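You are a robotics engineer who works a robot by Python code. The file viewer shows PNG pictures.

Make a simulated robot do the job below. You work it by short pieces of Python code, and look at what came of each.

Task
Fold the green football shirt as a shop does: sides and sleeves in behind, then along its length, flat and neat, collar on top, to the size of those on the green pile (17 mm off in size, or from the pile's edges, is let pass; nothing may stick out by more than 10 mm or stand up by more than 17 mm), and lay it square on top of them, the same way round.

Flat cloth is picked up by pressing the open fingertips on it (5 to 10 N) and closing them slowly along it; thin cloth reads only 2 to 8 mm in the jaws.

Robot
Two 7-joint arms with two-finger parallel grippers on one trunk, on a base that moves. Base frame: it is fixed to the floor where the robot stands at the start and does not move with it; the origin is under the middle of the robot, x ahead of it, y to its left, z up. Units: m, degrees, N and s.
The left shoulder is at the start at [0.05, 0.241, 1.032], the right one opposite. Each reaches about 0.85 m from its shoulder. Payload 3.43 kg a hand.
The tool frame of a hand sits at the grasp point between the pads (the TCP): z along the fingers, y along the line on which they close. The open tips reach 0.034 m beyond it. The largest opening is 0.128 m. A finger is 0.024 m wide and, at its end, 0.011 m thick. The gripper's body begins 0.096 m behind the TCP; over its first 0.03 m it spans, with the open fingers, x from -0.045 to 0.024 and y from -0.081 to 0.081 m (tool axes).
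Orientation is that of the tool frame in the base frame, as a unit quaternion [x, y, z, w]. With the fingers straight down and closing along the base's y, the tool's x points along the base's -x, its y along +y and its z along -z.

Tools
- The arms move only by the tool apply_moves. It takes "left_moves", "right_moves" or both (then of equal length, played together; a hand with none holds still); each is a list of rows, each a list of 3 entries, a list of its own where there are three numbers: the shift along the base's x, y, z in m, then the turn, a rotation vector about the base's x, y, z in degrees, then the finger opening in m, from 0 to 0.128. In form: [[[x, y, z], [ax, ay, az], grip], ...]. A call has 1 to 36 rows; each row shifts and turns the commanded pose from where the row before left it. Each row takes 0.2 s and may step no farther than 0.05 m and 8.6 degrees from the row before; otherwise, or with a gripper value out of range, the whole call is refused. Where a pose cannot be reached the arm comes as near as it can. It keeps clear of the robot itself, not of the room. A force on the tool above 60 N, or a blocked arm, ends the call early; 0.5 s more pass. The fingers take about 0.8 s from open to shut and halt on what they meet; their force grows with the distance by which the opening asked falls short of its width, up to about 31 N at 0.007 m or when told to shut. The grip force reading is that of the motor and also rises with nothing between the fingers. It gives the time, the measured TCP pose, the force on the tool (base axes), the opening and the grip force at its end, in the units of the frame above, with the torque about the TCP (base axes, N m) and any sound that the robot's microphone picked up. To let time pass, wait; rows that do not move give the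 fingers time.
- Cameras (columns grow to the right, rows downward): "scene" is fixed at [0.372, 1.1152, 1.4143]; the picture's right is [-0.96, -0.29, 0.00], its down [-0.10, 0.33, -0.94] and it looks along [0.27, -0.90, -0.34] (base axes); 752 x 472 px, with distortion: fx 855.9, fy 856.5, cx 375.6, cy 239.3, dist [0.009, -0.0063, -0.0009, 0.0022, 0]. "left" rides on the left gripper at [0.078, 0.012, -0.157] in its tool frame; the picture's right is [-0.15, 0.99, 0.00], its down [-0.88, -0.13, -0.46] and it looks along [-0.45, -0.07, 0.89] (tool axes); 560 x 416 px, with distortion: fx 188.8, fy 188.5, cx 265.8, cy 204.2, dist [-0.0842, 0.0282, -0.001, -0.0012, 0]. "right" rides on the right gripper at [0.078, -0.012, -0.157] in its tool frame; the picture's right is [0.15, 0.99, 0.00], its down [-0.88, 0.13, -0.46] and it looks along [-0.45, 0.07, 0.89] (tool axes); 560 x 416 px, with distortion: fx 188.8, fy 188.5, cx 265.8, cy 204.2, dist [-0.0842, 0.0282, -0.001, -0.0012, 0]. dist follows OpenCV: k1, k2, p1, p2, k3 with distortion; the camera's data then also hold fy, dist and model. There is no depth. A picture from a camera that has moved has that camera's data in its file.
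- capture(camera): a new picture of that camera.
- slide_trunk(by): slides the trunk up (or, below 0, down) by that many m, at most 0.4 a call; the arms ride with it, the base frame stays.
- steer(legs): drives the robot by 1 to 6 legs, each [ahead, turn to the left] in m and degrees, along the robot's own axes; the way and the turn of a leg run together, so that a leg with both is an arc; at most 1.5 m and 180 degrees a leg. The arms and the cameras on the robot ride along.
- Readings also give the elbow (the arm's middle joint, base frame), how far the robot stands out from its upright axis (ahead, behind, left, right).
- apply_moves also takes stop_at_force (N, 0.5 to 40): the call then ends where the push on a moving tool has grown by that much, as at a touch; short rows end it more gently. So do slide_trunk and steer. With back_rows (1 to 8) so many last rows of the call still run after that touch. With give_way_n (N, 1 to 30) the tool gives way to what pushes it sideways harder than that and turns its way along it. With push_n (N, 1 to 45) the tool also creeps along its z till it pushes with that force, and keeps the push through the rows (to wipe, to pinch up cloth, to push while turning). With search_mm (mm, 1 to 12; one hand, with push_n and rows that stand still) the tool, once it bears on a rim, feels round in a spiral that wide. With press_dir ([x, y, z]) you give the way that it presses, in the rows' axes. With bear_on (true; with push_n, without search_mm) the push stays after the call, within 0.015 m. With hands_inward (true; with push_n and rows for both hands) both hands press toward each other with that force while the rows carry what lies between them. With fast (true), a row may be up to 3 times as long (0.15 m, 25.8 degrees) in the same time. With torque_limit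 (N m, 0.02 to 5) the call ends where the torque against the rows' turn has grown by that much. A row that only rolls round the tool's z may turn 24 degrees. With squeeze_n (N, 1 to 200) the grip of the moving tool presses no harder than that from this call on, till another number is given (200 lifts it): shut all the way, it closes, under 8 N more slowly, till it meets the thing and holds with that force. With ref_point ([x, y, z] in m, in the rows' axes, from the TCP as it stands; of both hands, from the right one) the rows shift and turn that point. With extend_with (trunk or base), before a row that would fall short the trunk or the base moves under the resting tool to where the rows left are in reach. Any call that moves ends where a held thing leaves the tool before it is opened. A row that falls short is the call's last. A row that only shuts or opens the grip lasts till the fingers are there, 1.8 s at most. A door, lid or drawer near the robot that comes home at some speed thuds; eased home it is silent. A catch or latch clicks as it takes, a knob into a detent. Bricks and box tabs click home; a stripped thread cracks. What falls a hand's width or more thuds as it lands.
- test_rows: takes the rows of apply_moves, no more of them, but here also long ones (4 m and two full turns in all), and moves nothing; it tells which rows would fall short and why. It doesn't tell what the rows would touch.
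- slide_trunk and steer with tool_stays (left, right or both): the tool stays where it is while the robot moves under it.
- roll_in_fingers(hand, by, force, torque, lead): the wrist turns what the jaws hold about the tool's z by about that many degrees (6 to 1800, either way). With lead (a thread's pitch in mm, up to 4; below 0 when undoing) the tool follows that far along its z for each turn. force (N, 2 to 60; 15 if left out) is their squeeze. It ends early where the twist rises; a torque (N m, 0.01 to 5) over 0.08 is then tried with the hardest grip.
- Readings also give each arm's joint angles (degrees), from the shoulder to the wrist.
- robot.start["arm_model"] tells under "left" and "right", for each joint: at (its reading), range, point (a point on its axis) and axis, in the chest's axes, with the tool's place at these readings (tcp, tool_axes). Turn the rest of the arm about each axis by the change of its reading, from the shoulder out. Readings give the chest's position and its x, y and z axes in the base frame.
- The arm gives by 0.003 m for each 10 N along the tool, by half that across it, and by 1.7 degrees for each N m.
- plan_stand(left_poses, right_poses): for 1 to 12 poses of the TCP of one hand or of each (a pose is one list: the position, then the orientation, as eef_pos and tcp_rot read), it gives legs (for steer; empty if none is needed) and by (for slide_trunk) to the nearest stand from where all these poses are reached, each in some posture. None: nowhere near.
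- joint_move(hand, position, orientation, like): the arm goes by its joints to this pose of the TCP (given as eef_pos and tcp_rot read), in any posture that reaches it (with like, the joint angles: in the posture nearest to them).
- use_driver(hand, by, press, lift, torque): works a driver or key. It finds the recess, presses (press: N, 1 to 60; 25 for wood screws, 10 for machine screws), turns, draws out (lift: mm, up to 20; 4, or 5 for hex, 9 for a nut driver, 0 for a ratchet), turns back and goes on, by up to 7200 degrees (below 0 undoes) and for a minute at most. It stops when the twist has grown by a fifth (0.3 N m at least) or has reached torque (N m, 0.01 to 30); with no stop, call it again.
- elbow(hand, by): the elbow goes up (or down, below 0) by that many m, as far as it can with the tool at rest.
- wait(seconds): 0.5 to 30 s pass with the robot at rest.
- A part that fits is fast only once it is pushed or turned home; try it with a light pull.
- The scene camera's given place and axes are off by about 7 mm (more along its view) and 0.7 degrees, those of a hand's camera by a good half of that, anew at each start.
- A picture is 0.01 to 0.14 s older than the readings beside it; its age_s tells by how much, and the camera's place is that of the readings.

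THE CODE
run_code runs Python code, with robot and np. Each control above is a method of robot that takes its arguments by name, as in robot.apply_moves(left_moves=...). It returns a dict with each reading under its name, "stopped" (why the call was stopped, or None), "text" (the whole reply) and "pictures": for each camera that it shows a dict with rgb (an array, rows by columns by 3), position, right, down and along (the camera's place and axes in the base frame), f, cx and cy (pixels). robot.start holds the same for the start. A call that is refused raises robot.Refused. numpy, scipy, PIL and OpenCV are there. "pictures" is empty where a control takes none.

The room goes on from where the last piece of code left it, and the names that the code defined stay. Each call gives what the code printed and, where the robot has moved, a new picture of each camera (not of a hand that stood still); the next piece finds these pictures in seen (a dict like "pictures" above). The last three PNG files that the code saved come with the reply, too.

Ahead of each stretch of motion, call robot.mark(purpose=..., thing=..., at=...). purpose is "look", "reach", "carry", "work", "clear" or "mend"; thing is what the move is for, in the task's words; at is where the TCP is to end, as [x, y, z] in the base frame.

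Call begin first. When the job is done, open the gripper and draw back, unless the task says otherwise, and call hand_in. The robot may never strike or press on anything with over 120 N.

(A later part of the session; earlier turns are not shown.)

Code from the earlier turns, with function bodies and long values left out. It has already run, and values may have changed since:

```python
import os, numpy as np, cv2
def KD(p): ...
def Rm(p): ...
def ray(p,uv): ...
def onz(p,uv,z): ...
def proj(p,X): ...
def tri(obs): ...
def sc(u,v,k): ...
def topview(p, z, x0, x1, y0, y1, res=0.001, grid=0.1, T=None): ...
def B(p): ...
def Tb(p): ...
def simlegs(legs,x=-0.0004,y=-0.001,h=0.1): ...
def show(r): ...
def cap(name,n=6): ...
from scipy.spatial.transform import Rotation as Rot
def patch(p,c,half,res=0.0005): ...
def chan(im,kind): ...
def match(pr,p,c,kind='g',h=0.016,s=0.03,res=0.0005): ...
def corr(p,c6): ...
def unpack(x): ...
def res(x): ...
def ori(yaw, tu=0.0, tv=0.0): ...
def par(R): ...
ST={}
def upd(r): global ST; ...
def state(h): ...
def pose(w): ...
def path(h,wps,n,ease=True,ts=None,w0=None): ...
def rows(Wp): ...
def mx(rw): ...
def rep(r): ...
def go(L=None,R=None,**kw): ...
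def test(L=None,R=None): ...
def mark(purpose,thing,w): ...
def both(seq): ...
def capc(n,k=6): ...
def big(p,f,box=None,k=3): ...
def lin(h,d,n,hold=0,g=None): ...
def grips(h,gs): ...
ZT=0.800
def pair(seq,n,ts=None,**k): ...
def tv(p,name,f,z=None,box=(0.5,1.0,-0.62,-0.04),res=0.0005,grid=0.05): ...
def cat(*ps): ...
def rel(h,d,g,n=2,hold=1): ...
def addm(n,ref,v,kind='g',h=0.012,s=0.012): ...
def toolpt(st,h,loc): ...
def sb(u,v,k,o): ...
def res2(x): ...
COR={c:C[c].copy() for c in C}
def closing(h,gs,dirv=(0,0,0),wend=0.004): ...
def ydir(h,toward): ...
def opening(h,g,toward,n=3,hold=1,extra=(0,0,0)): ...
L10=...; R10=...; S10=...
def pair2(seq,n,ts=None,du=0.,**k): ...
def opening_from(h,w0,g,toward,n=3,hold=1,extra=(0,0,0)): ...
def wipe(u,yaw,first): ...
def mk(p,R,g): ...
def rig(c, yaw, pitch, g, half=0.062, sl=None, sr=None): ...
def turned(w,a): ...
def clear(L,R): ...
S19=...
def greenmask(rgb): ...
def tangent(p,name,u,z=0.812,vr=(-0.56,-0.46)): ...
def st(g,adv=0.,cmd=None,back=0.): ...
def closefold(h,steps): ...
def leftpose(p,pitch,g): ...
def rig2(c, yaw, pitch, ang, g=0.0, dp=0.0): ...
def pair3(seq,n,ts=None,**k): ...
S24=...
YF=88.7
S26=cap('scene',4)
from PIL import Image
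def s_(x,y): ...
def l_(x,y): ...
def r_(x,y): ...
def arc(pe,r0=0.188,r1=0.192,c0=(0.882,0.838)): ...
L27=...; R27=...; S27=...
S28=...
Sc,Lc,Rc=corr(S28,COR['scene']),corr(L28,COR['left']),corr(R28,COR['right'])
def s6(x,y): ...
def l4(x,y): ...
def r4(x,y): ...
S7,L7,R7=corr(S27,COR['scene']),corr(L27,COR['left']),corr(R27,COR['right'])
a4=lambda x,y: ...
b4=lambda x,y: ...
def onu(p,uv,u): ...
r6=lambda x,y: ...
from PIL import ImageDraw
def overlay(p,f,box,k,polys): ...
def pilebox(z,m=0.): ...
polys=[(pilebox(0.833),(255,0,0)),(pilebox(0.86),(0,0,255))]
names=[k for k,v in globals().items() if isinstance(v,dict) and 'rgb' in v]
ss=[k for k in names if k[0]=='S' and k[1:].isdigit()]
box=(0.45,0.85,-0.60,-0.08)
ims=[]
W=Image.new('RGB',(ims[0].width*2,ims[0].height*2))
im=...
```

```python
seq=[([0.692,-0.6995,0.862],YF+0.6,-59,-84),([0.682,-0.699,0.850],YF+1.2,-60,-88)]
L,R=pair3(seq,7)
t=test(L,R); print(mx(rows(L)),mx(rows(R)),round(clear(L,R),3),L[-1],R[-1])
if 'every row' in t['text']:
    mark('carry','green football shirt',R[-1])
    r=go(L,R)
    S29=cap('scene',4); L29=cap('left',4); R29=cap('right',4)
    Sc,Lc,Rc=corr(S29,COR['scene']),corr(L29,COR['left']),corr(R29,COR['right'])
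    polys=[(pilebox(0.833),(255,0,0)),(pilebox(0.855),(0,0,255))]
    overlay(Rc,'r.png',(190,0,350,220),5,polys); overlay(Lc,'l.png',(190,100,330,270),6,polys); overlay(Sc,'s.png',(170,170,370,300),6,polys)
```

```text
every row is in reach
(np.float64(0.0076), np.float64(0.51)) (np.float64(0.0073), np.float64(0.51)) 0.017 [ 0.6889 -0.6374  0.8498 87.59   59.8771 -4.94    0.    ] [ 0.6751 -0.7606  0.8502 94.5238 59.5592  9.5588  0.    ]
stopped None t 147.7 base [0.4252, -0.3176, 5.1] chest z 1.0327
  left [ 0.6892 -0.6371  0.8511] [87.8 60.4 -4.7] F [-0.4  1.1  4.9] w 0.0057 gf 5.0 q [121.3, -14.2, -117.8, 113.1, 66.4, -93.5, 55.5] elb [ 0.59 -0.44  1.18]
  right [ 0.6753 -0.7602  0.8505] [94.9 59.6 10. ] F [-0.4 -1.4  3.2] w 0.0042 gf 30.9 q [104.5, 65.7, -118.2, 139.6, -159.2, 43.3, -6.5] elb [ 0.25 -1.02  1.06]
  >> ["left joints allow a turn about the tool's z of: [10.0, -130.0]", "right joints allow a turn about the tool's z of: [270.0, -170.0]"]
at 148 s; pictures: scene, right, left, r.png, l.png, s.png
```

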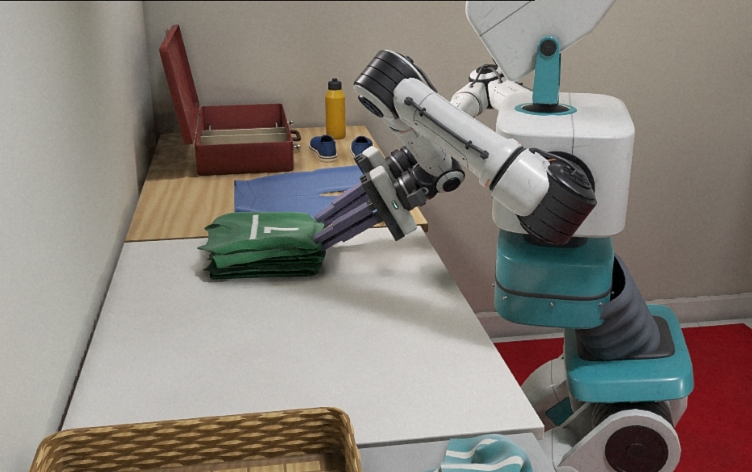

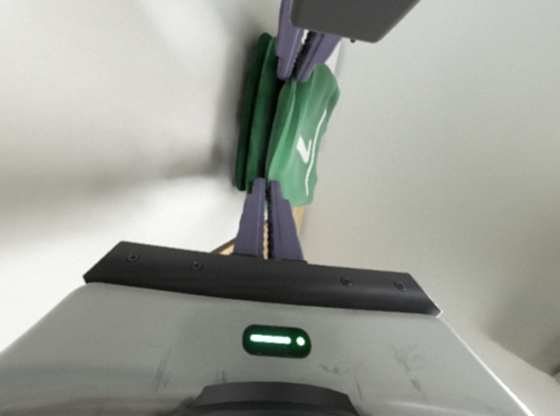

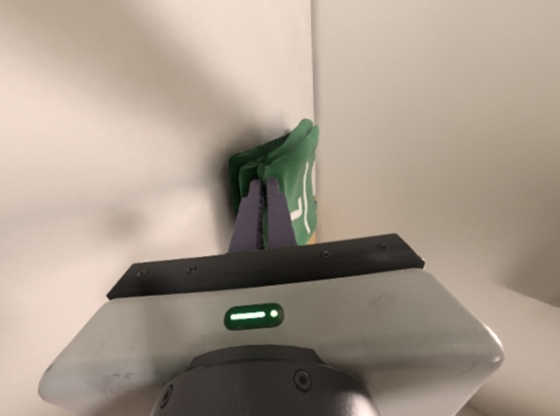

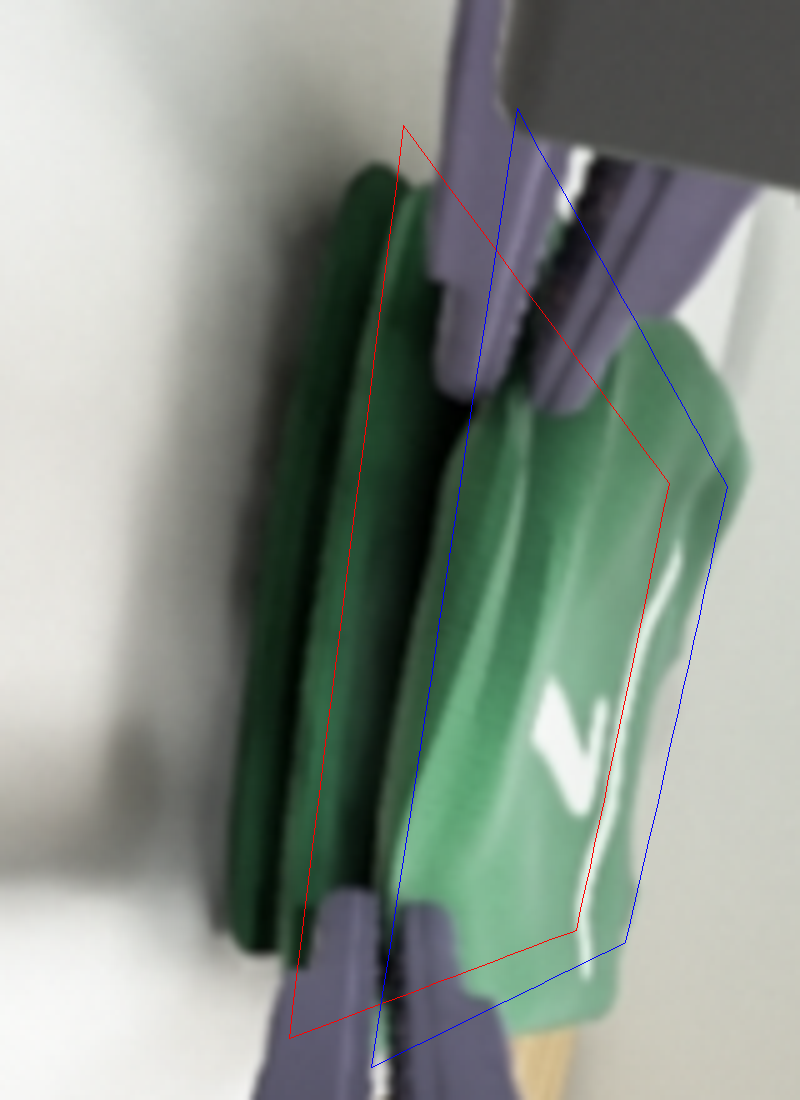

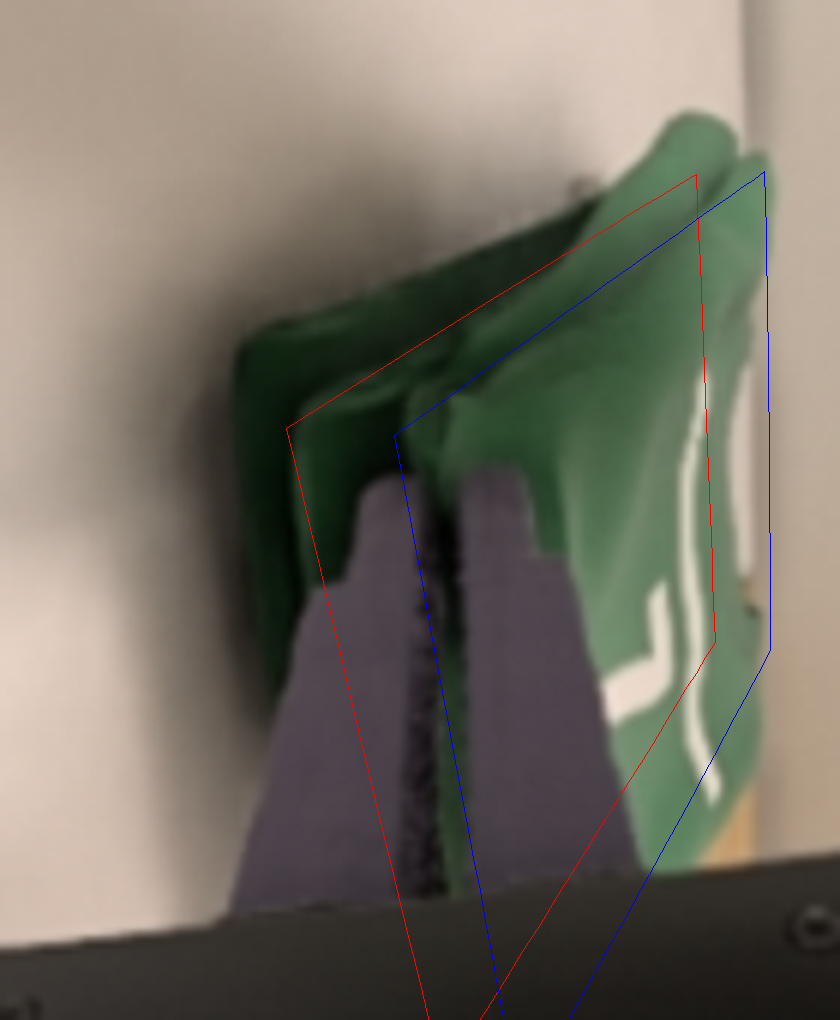

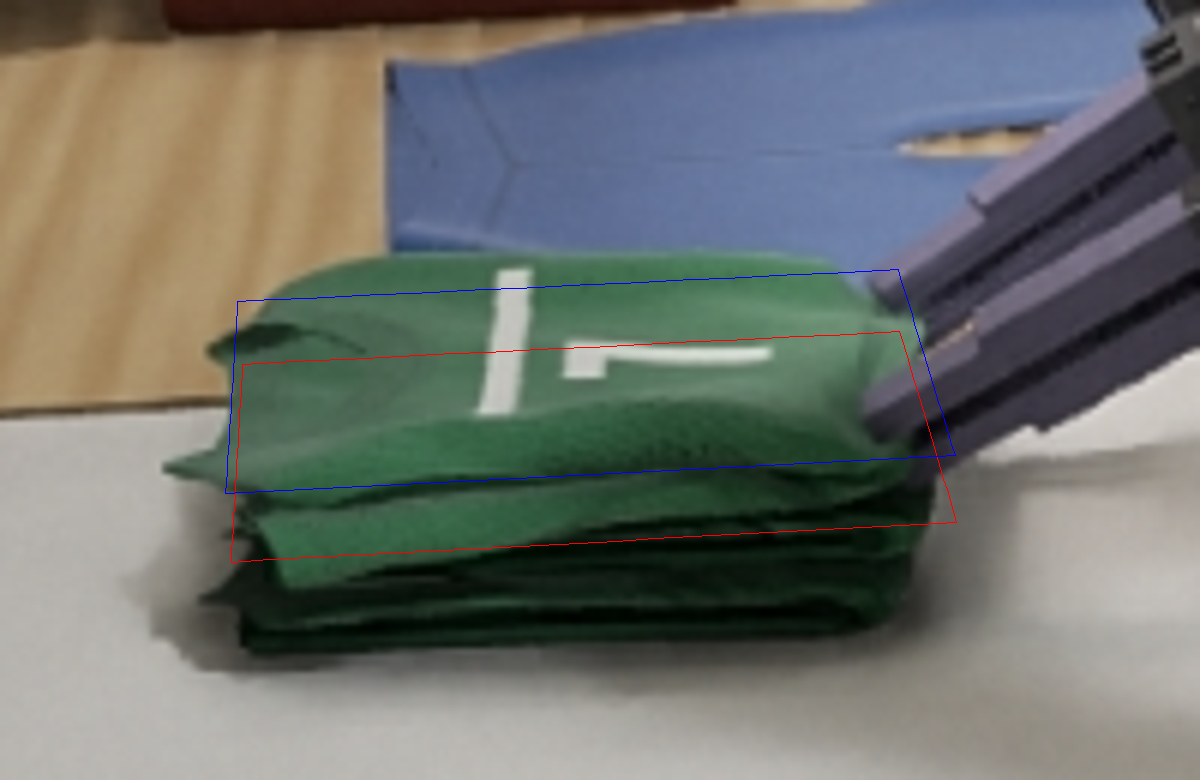

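```python
W=Image.new('RGB',(150*8,3*50*8))
for i,p in enumerate((S26,S28,S29)):
    im=p['rgb'][240:290,190:340].astype(float); im=np.clip((im/255)**0.55*255,0,255).astype(np.uint8)
    W.paste(Image.fromarray(im).resize((1200,400),Image.BICUBIC),(0,i*400))
d=ImageDraw.Draw(W)
for x in (155,1085): d.line([(x,0),(x,1200)],fill=(255,0,0))
W.save('all.png')
l6=lambda x,y: np.array([190+x/6-.417,100+y/6-.417]); r5=lambda x,y: np.array([190+x/5-.4,y/5-.4])
for nm,obs in [('hem L',[(Sc,s6(275,555)),(Lc,l6(692,112))]),('collar L',[(Sc,s6(240,500)),(Lc,l6(762,152))]),
   ('bar L',[(Sc,s6(495,414)),(Lc,l6(705,372)),(Rc,r5(681,543))]),('bar R',[(Sc,s6(515,270)),(Lc,l6(715,803)),(Rc,r5(588,977))]),('7 foot',[(Sc,s6(772,353)),(Rc,r5(542,710))]),('7 top',[(Sc,s6(567,345)),(Lc,l6(668,683)),(Rc,r5(590,813))])]:
    X,e=tri(obs); print(nm,np.round(Tb(X),4),e)
```

```text
hem L [ 0.8745 -0.5939  0.8399] [array([0.4, 1.1]), array([1.2, 0.3])]
collar L [ 0.8846 -0.6073  0.8553] [array([-0. , -0.1]), array([-0.1, -0. ])]
bar L [ 0.8082 -0.6494  0.8619] [array([-0.1,  0.1]), array([0.7, 0.3]), array([-0.6, -0.5])]
bar R [ 0.7972 -0.7863  0.8637] [array([ 0.3, -0.9]), array([ 0.4, -1. ]), array([-1.4,  0.2])]
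7 foot [ 0.7199 -0.7049  0.8589] [array([-0.4, -1. ]), array([-1.5, -0.9])]
7 top [ 0.7831 -0.7323  0.856 ] [array([ 0. , -1.1]), array([ 0.7, -0.7]), array([-2. , -0.3])]
at 148 s; pictures: all.png
```

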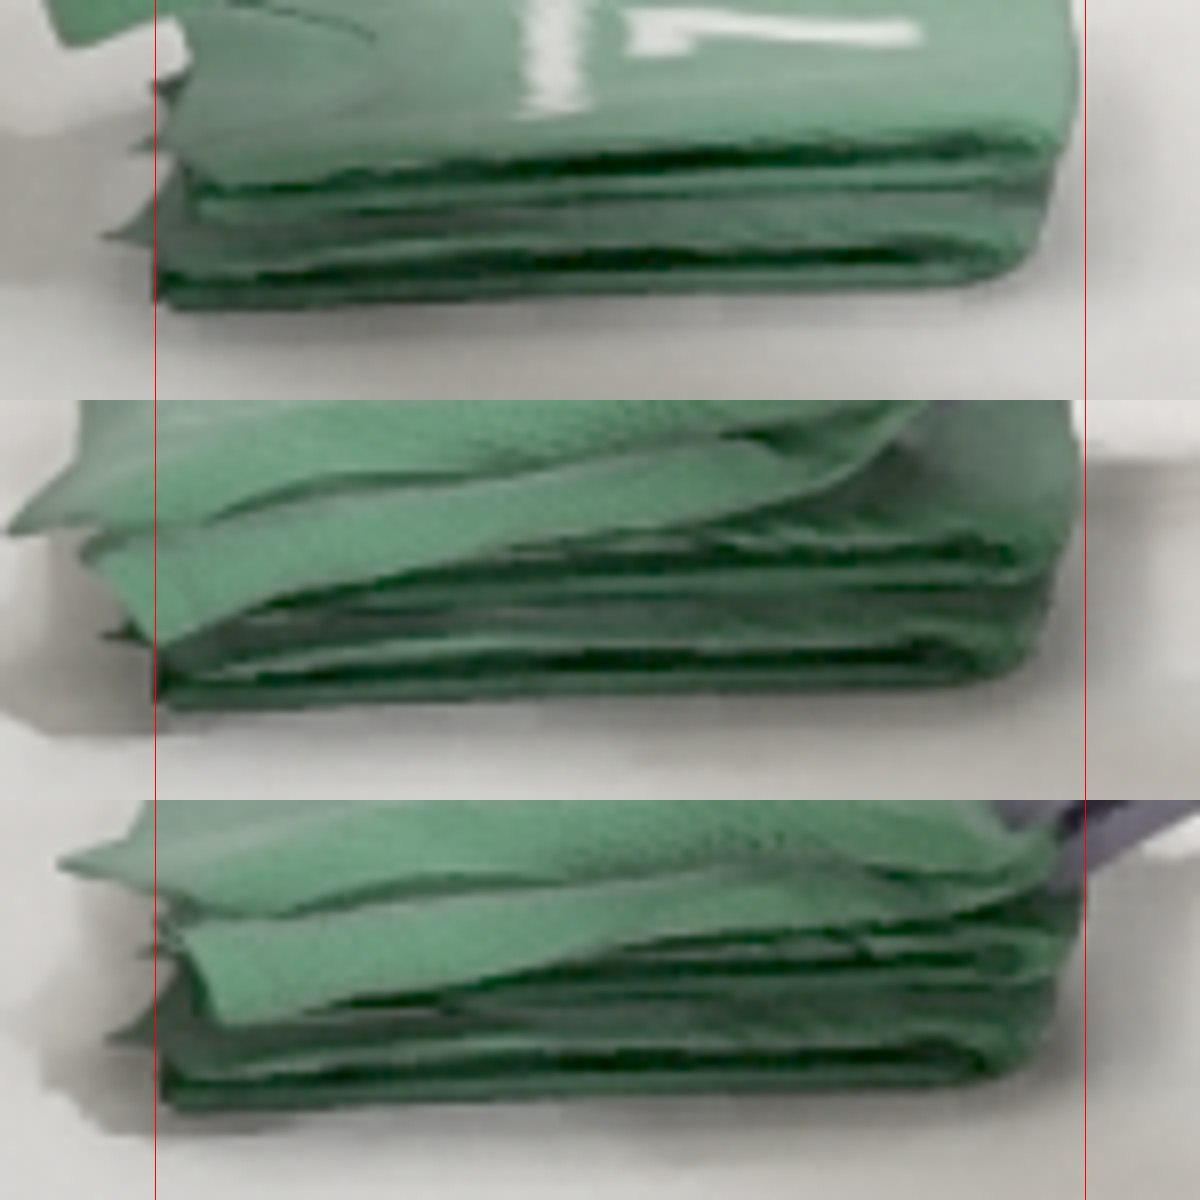

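```python
W=Image.new('RGB',(3*520,2*480))
for i,k in enumerate(['S14','S15','S16','S17','S18','S19']):
    im=Image.fromarray(globals()[k]['rgb'][250:370,280:410]).resize((520,480),Image.BICUBIC); ImageDraw.Draw(im).text((3,3),k,fill=(255,0,0)); W.paste(im,((i%3)*520,(i//3)*480))
W.save('all.png')
W=Image.new('RGB',(3*560,2*416))
for i,k in enumerate(['L15','L16','L17','R15','R16','R17']):
    im=Image.fromarray(globals()[k]['rgb'][60:268,130:410]).resize((560,416),Image.BICUBIC); ImageDraw.Draw(im).text((3,3),k,fill=(255,0,0)); W.paste(im,((i%3)*560,(i//3)*416))
W.save('all2.png')
W=Image.new('RGB',(4*420,2*416))
for i,k in enumerate(['L20','L21','L22','L23','R20','R21','R22','R23']):
    im=Image.fromarray(globals()[k]['rgb'][60:268,160:370]).resize((420,416),Image.BICUBIC); ImageDraw.Draw(im).text((3,3),k,fill=(255,0,0)); W.paste(im,((i%4)*420,(i//4)*416))
W.save('all3.png')
```

```text
at 148 s; pictures: all.png, all2.png, all3.png
```

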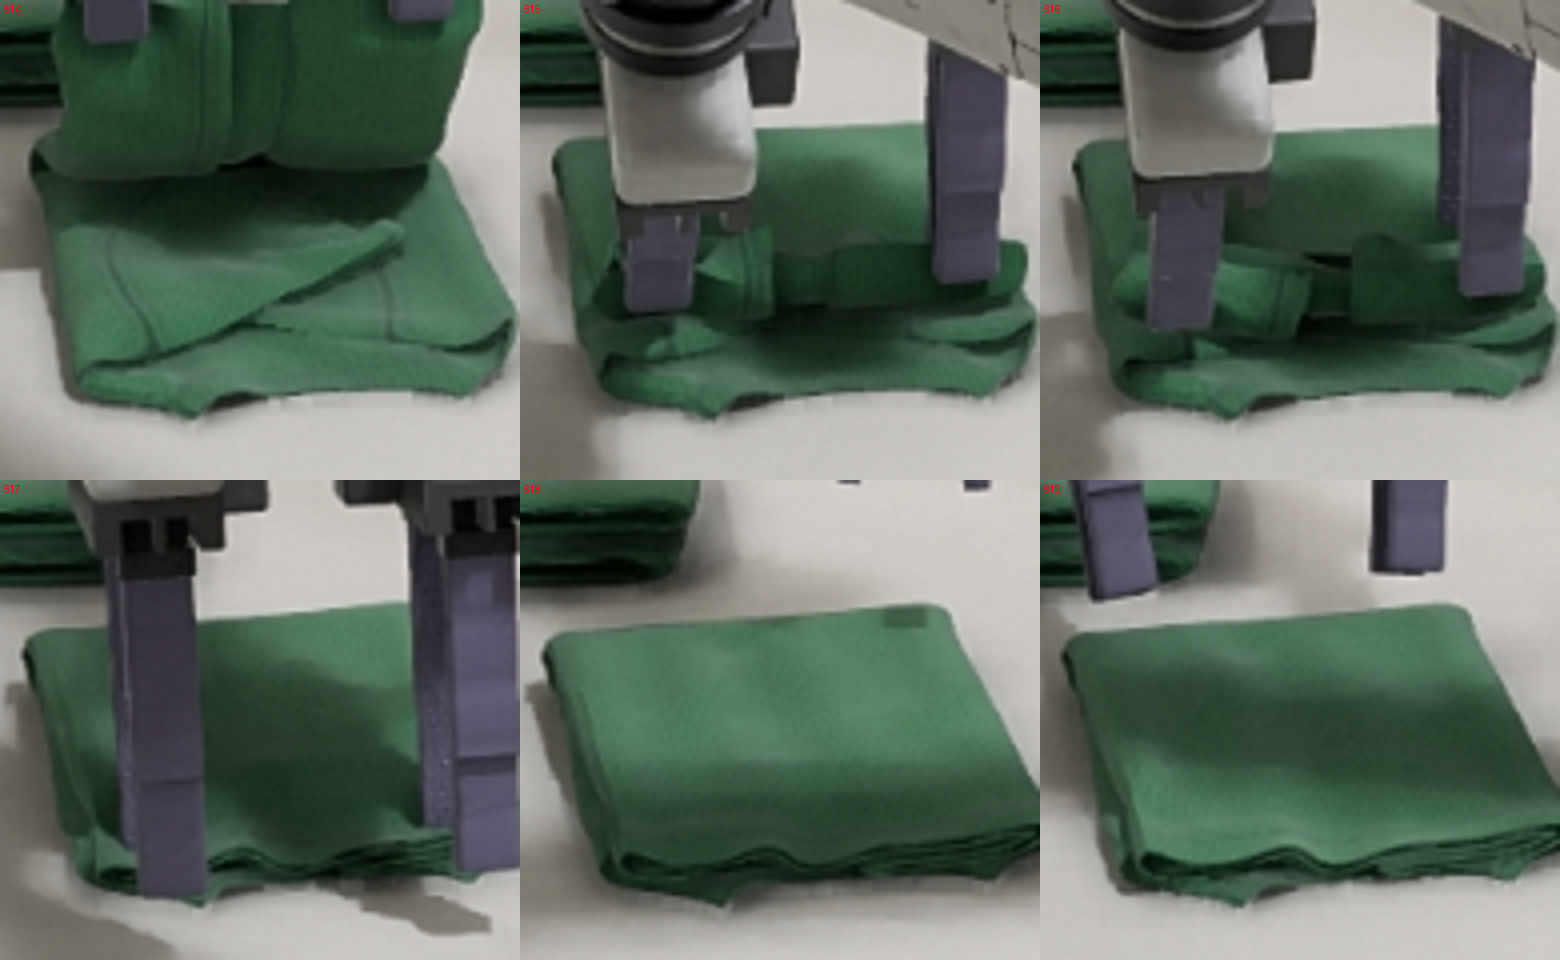

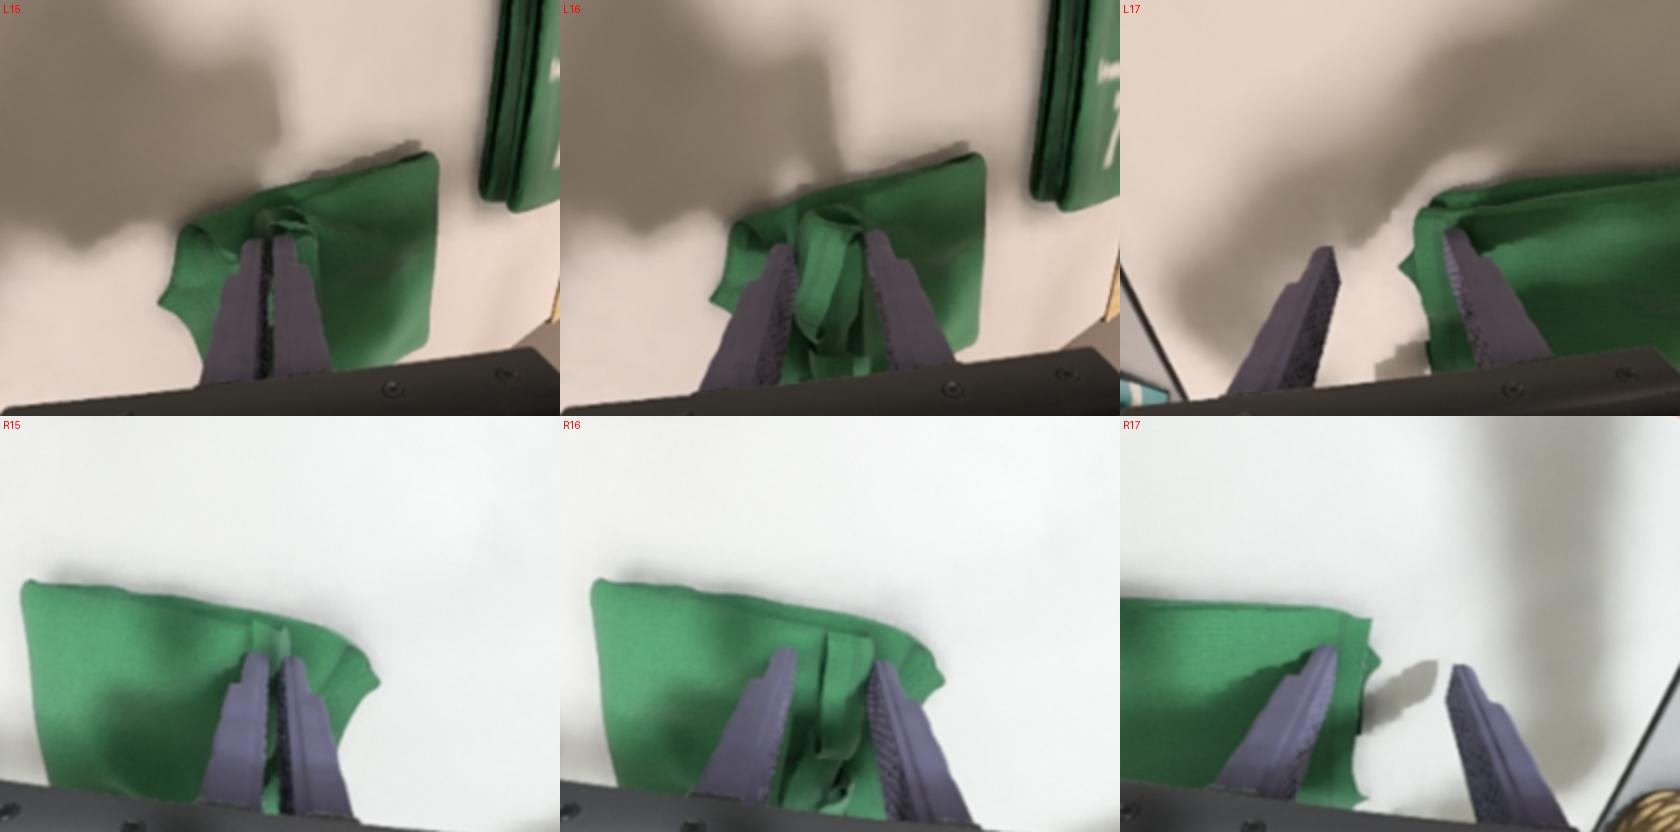

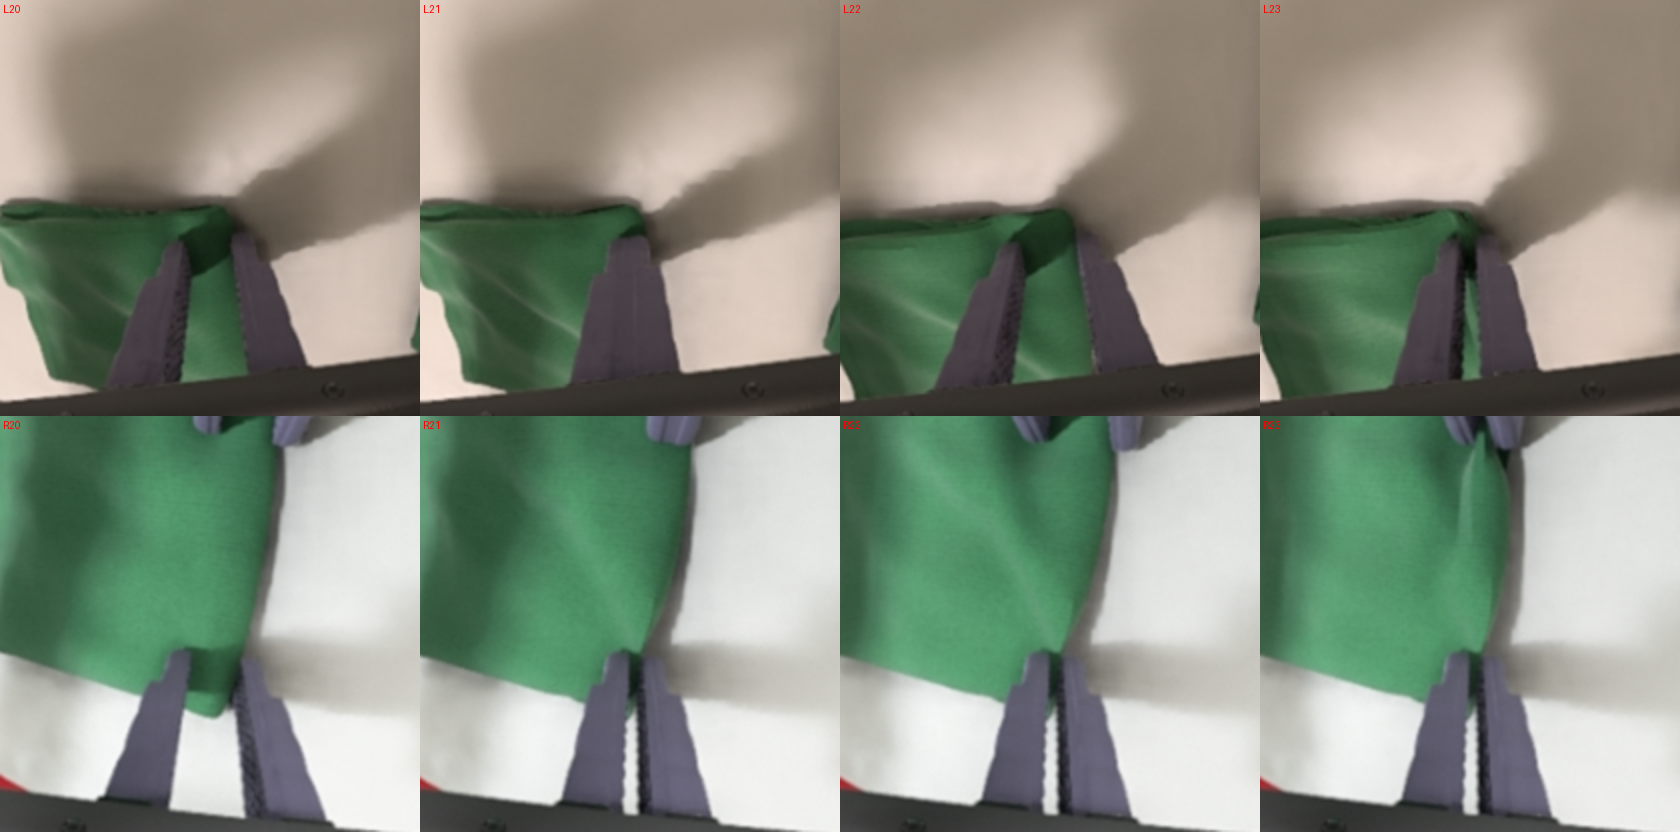

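```python
def stand():
    x,y,h=ST['robot x, y, heading']; p=Tb([x,y,0]); return np.array([p[0],p[1],h-25.3])
print(stand(), ST['text'][-900:])
def emu(w,st):
    s0=stand(); d=s0[2]-st[2]; Rz=Rot.from_euler('z',d,degrees=True)
    p=Rz.apply(np.array(w[:3])-[st[0],st[1],0])+[s0[0],s0[1],0]
    return mk(p,Rz*ori(*w[3:6]),w[6])
def longrows(h,ws):
    W=[state(h)]+list(ws); return np.array(W)
def etest(st,Ls=None,Rs=None):
    a={}
    if Ls is not None: a['left_moves']=rows(longrows('left',[emu(w,st) for w in Ls]))
    if Rs is not None: a['right_moves']=rows(longrows('right',[emu(w,st) for w in Rs]))
    return robot.test_rows(**a)['text']
am=robot.start['arm_model']['right']
print(am)
up=rig([0.68,-0.70,1.07],90,-20,0)
for st in [(0.25,-0.47,-20),(0.25,-0.58,-10),(0.25,-0.70,0),(0.20,-0.6,-10)]:
    for pe in (15,25,35):
        seq=[rig([0.68,-0.70,1.06],89,-15,0),rig([0.78,-0.70,0.99],89,5,0),rig([0.85,-0.70,0.855],89,pe,0)]
        print(st,pe,etest(st,[s[0] for s in seq],[s[1] for s in seq])[:260])
```

```text
[  0.2487  -0.4688 -20.2   ] orce: [-0.8, 0.8, 4.9]
left_torque: [-0.03, 0.08, -0.03]
left_gripper_width: 0.0057
left_finger_force: 5.0
left_joint angles: [121.3, -14.2, -117.8, 113.1, 66.4, -93.5, 55.5]
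left_elbow: [0.721, -0.141, 1.179]
right_eef_pos: [0.9111, -0.4156, 0.8673]
right_tcp_rot: [0.431, 0.749, 0.455, 0.215]
right_wrist_force: [0.2, -1.4, 3.2]
right_torque: [0.13, 0.57, 0.17]
right_gripper_width: 0.0042
right_finger_force: 30.9
right_joint angles: [104.5, 65.7, -118.2, 139.6, -159.2, 43.3, -6.5]
right_elbow: [0.666, -0.813, 1.06]
left joints allow a turn about the tool's z of: [10.0, -130.0]
right joints allow a turn about the tool's z of: [270.0, -170.0]
trunk travel left (down, up): [-0.204, 0.197]
robot x, y, heading: [0.4252, -0.3176, 5.1]
stands out: [0.51, 0.28, 0.3, 0.58]
chest position: [0.4277, -0.3169, 1.0327]
chest axes: [[0.9957, 0.0931, 0.0003], [-0.0931, 0.9957, 0.0], [-0.0003, 0.0, 1.0]]
{'at': [154.08, 30.57, -124.09, 87.64, -38.75, 99.44, -135.36], 'range': [[-66.0, 170.0], [-23.0, 147.0], [-147.0, 147.0], [2.0, 144.0], [-164.0, 164.0], [-115.0, 115.0], [-172.0, 172.0]], 'point': [[0.05, -0.1767, 0.0], [0.05, -0.2411, 0.0], [0.085, -0.2884, 0.072], [0.1804, -0.3845, 0.2427], [0.2549, -0.3289, 0.274], [0.3983, -0.1878, 0.3078], [0.3983, -0.1877, 0.2528]], 'axis': [[0.0, -1.0, 0.0], [0.8994, 0.0, -0.4371], [0.3764, -0.5086, 0.7744], [-0.6203, 0.4825, 0.6184], [0.7031, 0.6915, 0.1657], [-0.7014, 0.7128, 0.0014], [0.0002, 0.0022, -1.0]], 'slides': [False, False, False, False, False, False, False], 'tcp': [0.3984, -0.1873, 0.0718], 'tool_axes': [[-1.0, 0.0018, -0.0002], [0.0018, 1.0, 0.0022], [0.0002, 0.0022, -1.0]]}
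(0.25, -0.47, -20) 15 left hand would fall short: row 3 (row 3: the arm is stretched; short by 0.104 m and 7.0 degrees; no clear posture reaches the last pose from here; it does with the base 0.1 m ahead and 0.0 to the left; it does with the tool turned by [13.0, -27.0, 2.0] degree
(0.25, -0.47, -20) 25 left hand would fall short: row 3 (row 3: the arm is stretched; short by 0.129 m and 16.0 degrees; no clear posture reaches the last pose from here; it does with the base 0.2 m ahead and 0.0 to the left; with extend_with the robot looks for a place from which 
(0.25, -0.47, -20) 35 left hand would fall short: row 3 (row 3: the arm is stretched; short by 0.144 m and 27.0 degrees; no clear posture reaches the last pose from here; it does with the base 0.2 m ahead and 0.0 to the left; with extend_with the robot looks for a place from which 
(0.25, -0.58, -10) 15 left hand would fall short: row 3 (row 3: the arm is stretched; short by 0.063 m and 5.0 degrees; no clear posture reaches the last pose from here; it does with the base 0.1 m ahead and 0.0 to the left; it does with the tool turned by [8.0, -29.0, 2.0] degrees
(0.25, -0.58, -10) 25 left hand would fall short: row 3 (row 3: joint 6 at its end (1 is at the shoulder); short by 0.101 m and 13.0 degrees; no clear posture reaches the last pose from here; it does with the base 0.2 m ahead and 0.0 to the left; with extend_with the robot looks fo
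(0.25, -0.58, -10) 35 left hand would fall short: row 3 (row 3: joint 6 at its end (1 is at the shoulder); short by 0.12 m and 22.0 degrees; no clear posture reaches the last pose from here; it does with the base 0.2 m ahead and 0.0 to the left; with extend_with the robot looks for
(0.25, -0.7, 0) 15 left hand would fall short: row 3 (row 3: the arm is stretched; short by 0.063 m and 4.0 degrees; no clear posture reaches the last pose from here; it does with the base 0.1 m ahead and 0.0 to the left; it does with the tool turned by [3.0, -30.0, 2.0] degrees
(0.25, -0.7, 0) 25 left hand would fall short: row 3 (row 3: joint 6 at its end (1 is at the shoulder); short by 0.099 m and 12.0 degrees; no clear posture reaches the last pose from here; it does with the base 0.2 m ahead and 0.0 to the left; with extend_with the robot looks fo
(0.25, -0.7, 0) 35 left hand would fall short: row 3 (row 3: joint 6 at its end (1 is at the shoulder); short by 0.12 m and 22.0 degrees; no clear posture reaches the last pose from here; it does with the base 0.2 m ahead and 0.0 to the left; with extend_with the robot looks for
(0.2, -0.6, -10) 15 left hand would fall short: row 3 (row 3: the arm is stretched; short by 0.155 m and 10.0 degrees; no clear posture reaches the last pose from here; it does with the base 0.2 m ahead and 0.0 to the left; with extend_with the robot looks for a place from which 
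(0.2, -0.6, -10) 25 left hand would fall short: row 3 (row 3: the arm is stretched; short by 0.161 m and 20.0 degrees; no clear posture reaches the last pose from here; it does with the base 0.2 m ahead and 0.0 to the left; with extend_with the robot looks for a place from which 
(0.2, -0.6, -10) 35 left hand would fall short: row 3 (row 3: the arm is stretched; short by 0.166 m and 31.0 degrees; no clear posture reaches the last pose from here; it does with the base 0.2 m ahead and 0.0 to the left; with extend_with the robot looks for a place from which
at 148 s; pictures: scene
```

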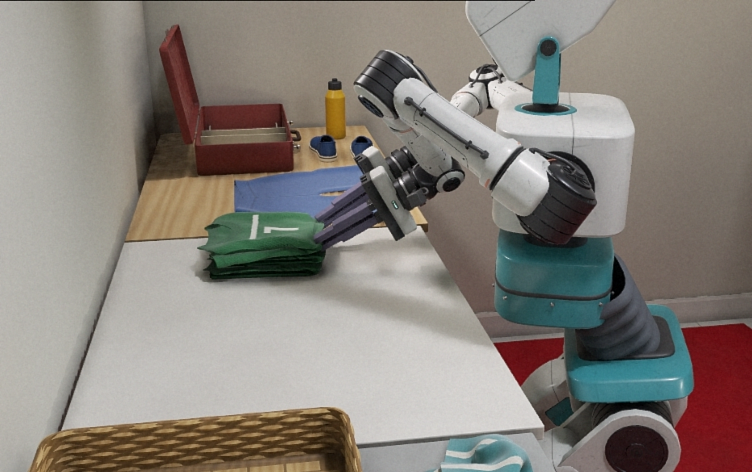

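```python
def rel(h):
    w0=state(h); O=opening_from(h,w0,0.026,(1,0,0),n=3,hold=1,extra=(0,0,0.0015)); w=O[-1].copy()
    a=w.copy(); a[0]-=0.020; a[2]+=0.002
    b=w.copy(); b[0]-=0.038; b[2]+=0.016; b[4]-=6
    return O,a,b
OL,aL,bL=rel('left'); OR,aR,bR=rel('right')
cL=np.array([0.675,-0.625,0.925,80,38,-8,0.026]); cR=np.array([0.665,-0.775,0.925,92,38,6,0.026])
dL=np.array([0.77,-0.60,0.935,60,15,-15,0.03]); dR=np.array([0.77,-0.815,0.925,90,22,0,0.02])
ts=[0.16,0.30,0.62,1.0]
L=cat(OL,path('left',[aL,bL,cL,dL],17,ts=ts,w0=OL[-1])); R=cat(OR,path('right',[aR,bR,cR,dR],17,ts=ts,w0=OR[-1]))
t=test(L,R); print(mx(rows(L)),mx(rows(R)),round(clear(L,R),3)); print(np.round(L[:12,:3],4))
```

```text
every row is in reach
(np.float64(0.0241), np.float64(5.45)) (np.float64(0.0257), np.float64(3.68)) 0.019
[[ 0.6892 -0.6371  0.8511]
 [ 0.6909 -0.6371  0.8546]
 [ 0.6925 -0.6371  0.858 ]
 [ 0.6942 -0.6371  0.8615]
 [ 0.6942 -0.6371  0.8615]
 [ 0.6925 -0.6371  0.8615]
 [ 0.6874 -0.6371  0.8617]
 [ 0.6791 -0.6371  0.8627]
 [ 0.6697 -0.6371  0.8649]
 [ 0.6589 -0.6371  0.8723]
 [ 0.6564 -0.6369  0.8811]
 [ 0.6584 -0.6354  0.8924]]
at 148 s; pictures: scene
```

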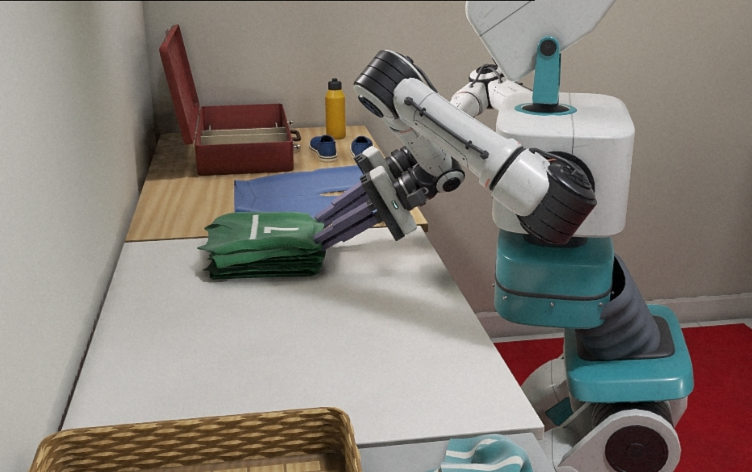

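```python
def rel(h):
    w0=state(h); O=opening_from(h,w0,0.026,(1,0,0),n=3,hold=2,extra=(0,0,0.0025)); w=O[-1].copy()
    a=w.copy(); a[0]-=0.020; a[2]+=0.001
    b=w.copy(); b[0]-=0.042; b[2]+=0.012; b[4]-=5
    return O,a,b
OL,aL,bL=rel('left'); OR,aR,bR=rel('right')
L=cat(OL,path('left',[aL,bL,cL,dL],17,ts=ts,w0=OL[-1])); R=cat(OR,path('right',[aR,bR,cR,dR],17,ts=ts,w0=OR[-1]))
t=test(L,R)
if 'every row' in t['text']:
    mark('clear','green football shirt',R[-1])
    r=go(L,R)
    S30=cap('scene',6); L30=cap('left',6); R30=cap('right',6)
    Sc,Lc,Rc=corr(S30,COR['scene']),corr(L30,COR['left']),corr(R30,COR['right'])
    polys=[(pilebox(0.833),(255,0,0)),(pilebox(0.855),(0,0,255))]
    overlay(Rc,'r.png',(120,20,420,270),4,polys); overlay(Lc,'l.png',(120,60,420,290),4,polys); overlay(Sc,'s.png',(170,170,370,300),6,[])
    print(Tb(Lc['position']),Tb(Rc['position']))
```

```text
right hand would fall short: row 10 (row 10: joint 4 at its end (1 is at the shoulder); short by 0.012 m and 2.0 degrees; another posture of the arm reaches the last pose; with extend_with the robot looks for a place from which the rows are in reach)
at 148 s; pictures: scene
```

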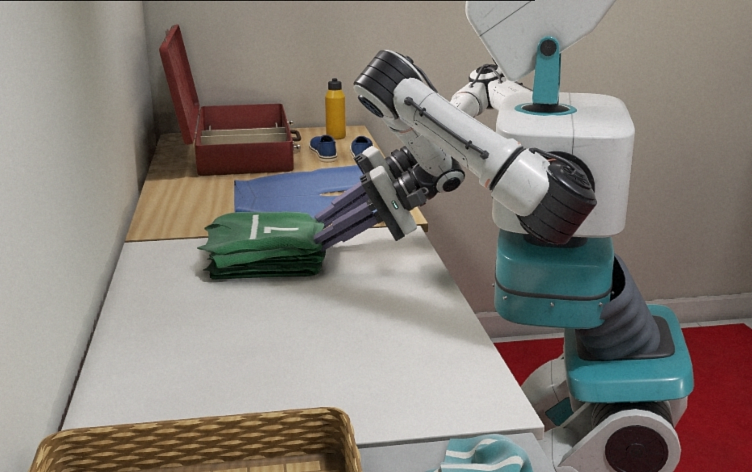

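```python
def rel(h,b1,b2,dp):
    w0=state(h); O=opening_from(h,w0,0.026,(1,0,0),n=3,hold=2,extra=(0,0,0.0025)); w=O[-1].copy()
    a=w.copy(); a[0]-=b1; a[2]+=0.001; a[4]-=dp*0.3
    b=w.copy(); b[0]-=b2; b[2]+=0.012; b[4]-=dp
    return O,a,b
OL,aL,bL=rel('left',0.020,0.042,5); OR,aR,bR=rel('right',0.016,0.030,8)
L=cat(OL,path('left',[aL,bL,cL,dL],17,ts=ts,w0=OL[-1])); R=cat(OR,path('right',[aR,bR,cR,dR],17,ts=ts,w0=OR[-1]))
t=test(L,R)
if 'every row' in t['text']:
    mark('clear','green football shirt',R[-1])
    r=go(L,R)
    S30=cap('scene',6); L30=cap('left',6); R30=cap('right',6)
    Sc,Lc,Rc=corr(S30,COR['scene']),corr(L30,COR['left']),corr(R30,COR['right'])
    polys=[(pilebox(0.833),(255,0,0)),(pilebox(0.855),(0,0,255))]
    overlay(Rc,'r.png',(120,20,420,270),4,polys); overlay(Lc,'l.png',(120,60,420,290),4,polys); overlay(Sc,'s.png',(170,170,370,300),6,[])
    print(Tb(Lc['position']),Tb(Rc['position']))
```

```text
every row is in reach
stopped None t 152.6 base [0.4251, -0.3176, 5.1] chest z 1.0324
  left [ 0.7699 -0.5998  0.933 ] [ 59.8  14.7 -14.7] F [-0.4 -0.4 -0.4] w 0.0289 gf 0.1 q [114.2, 26.6, -94.0, 93.3, 98.0, -80.1, -32.6] elb [ 0.67 -0.23  1.15]
  right [ 0.7699 -0.8147  0.9242] [89.9 22.2  0.4] F [-1.  -1.1  1.4] w 0.0211 gf 0.1 q [120.5, 31.7, -110.7, 82.6, -74.1, 70.1, -62.0] elb [ 0.39 -0.93  1.16]
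  >> ["left joints allow a turn about the tool's z of: [140.0, -230.0]", "right joints allow a turn about the tool's z of: [250.0, -110.0]"]
[ 0.7718 -0.4871  1.1135] [ 0.6888 -0.7365  1.0967]
at 153 s; pictures: scene, right, left, r.png, l.png, s.png
```

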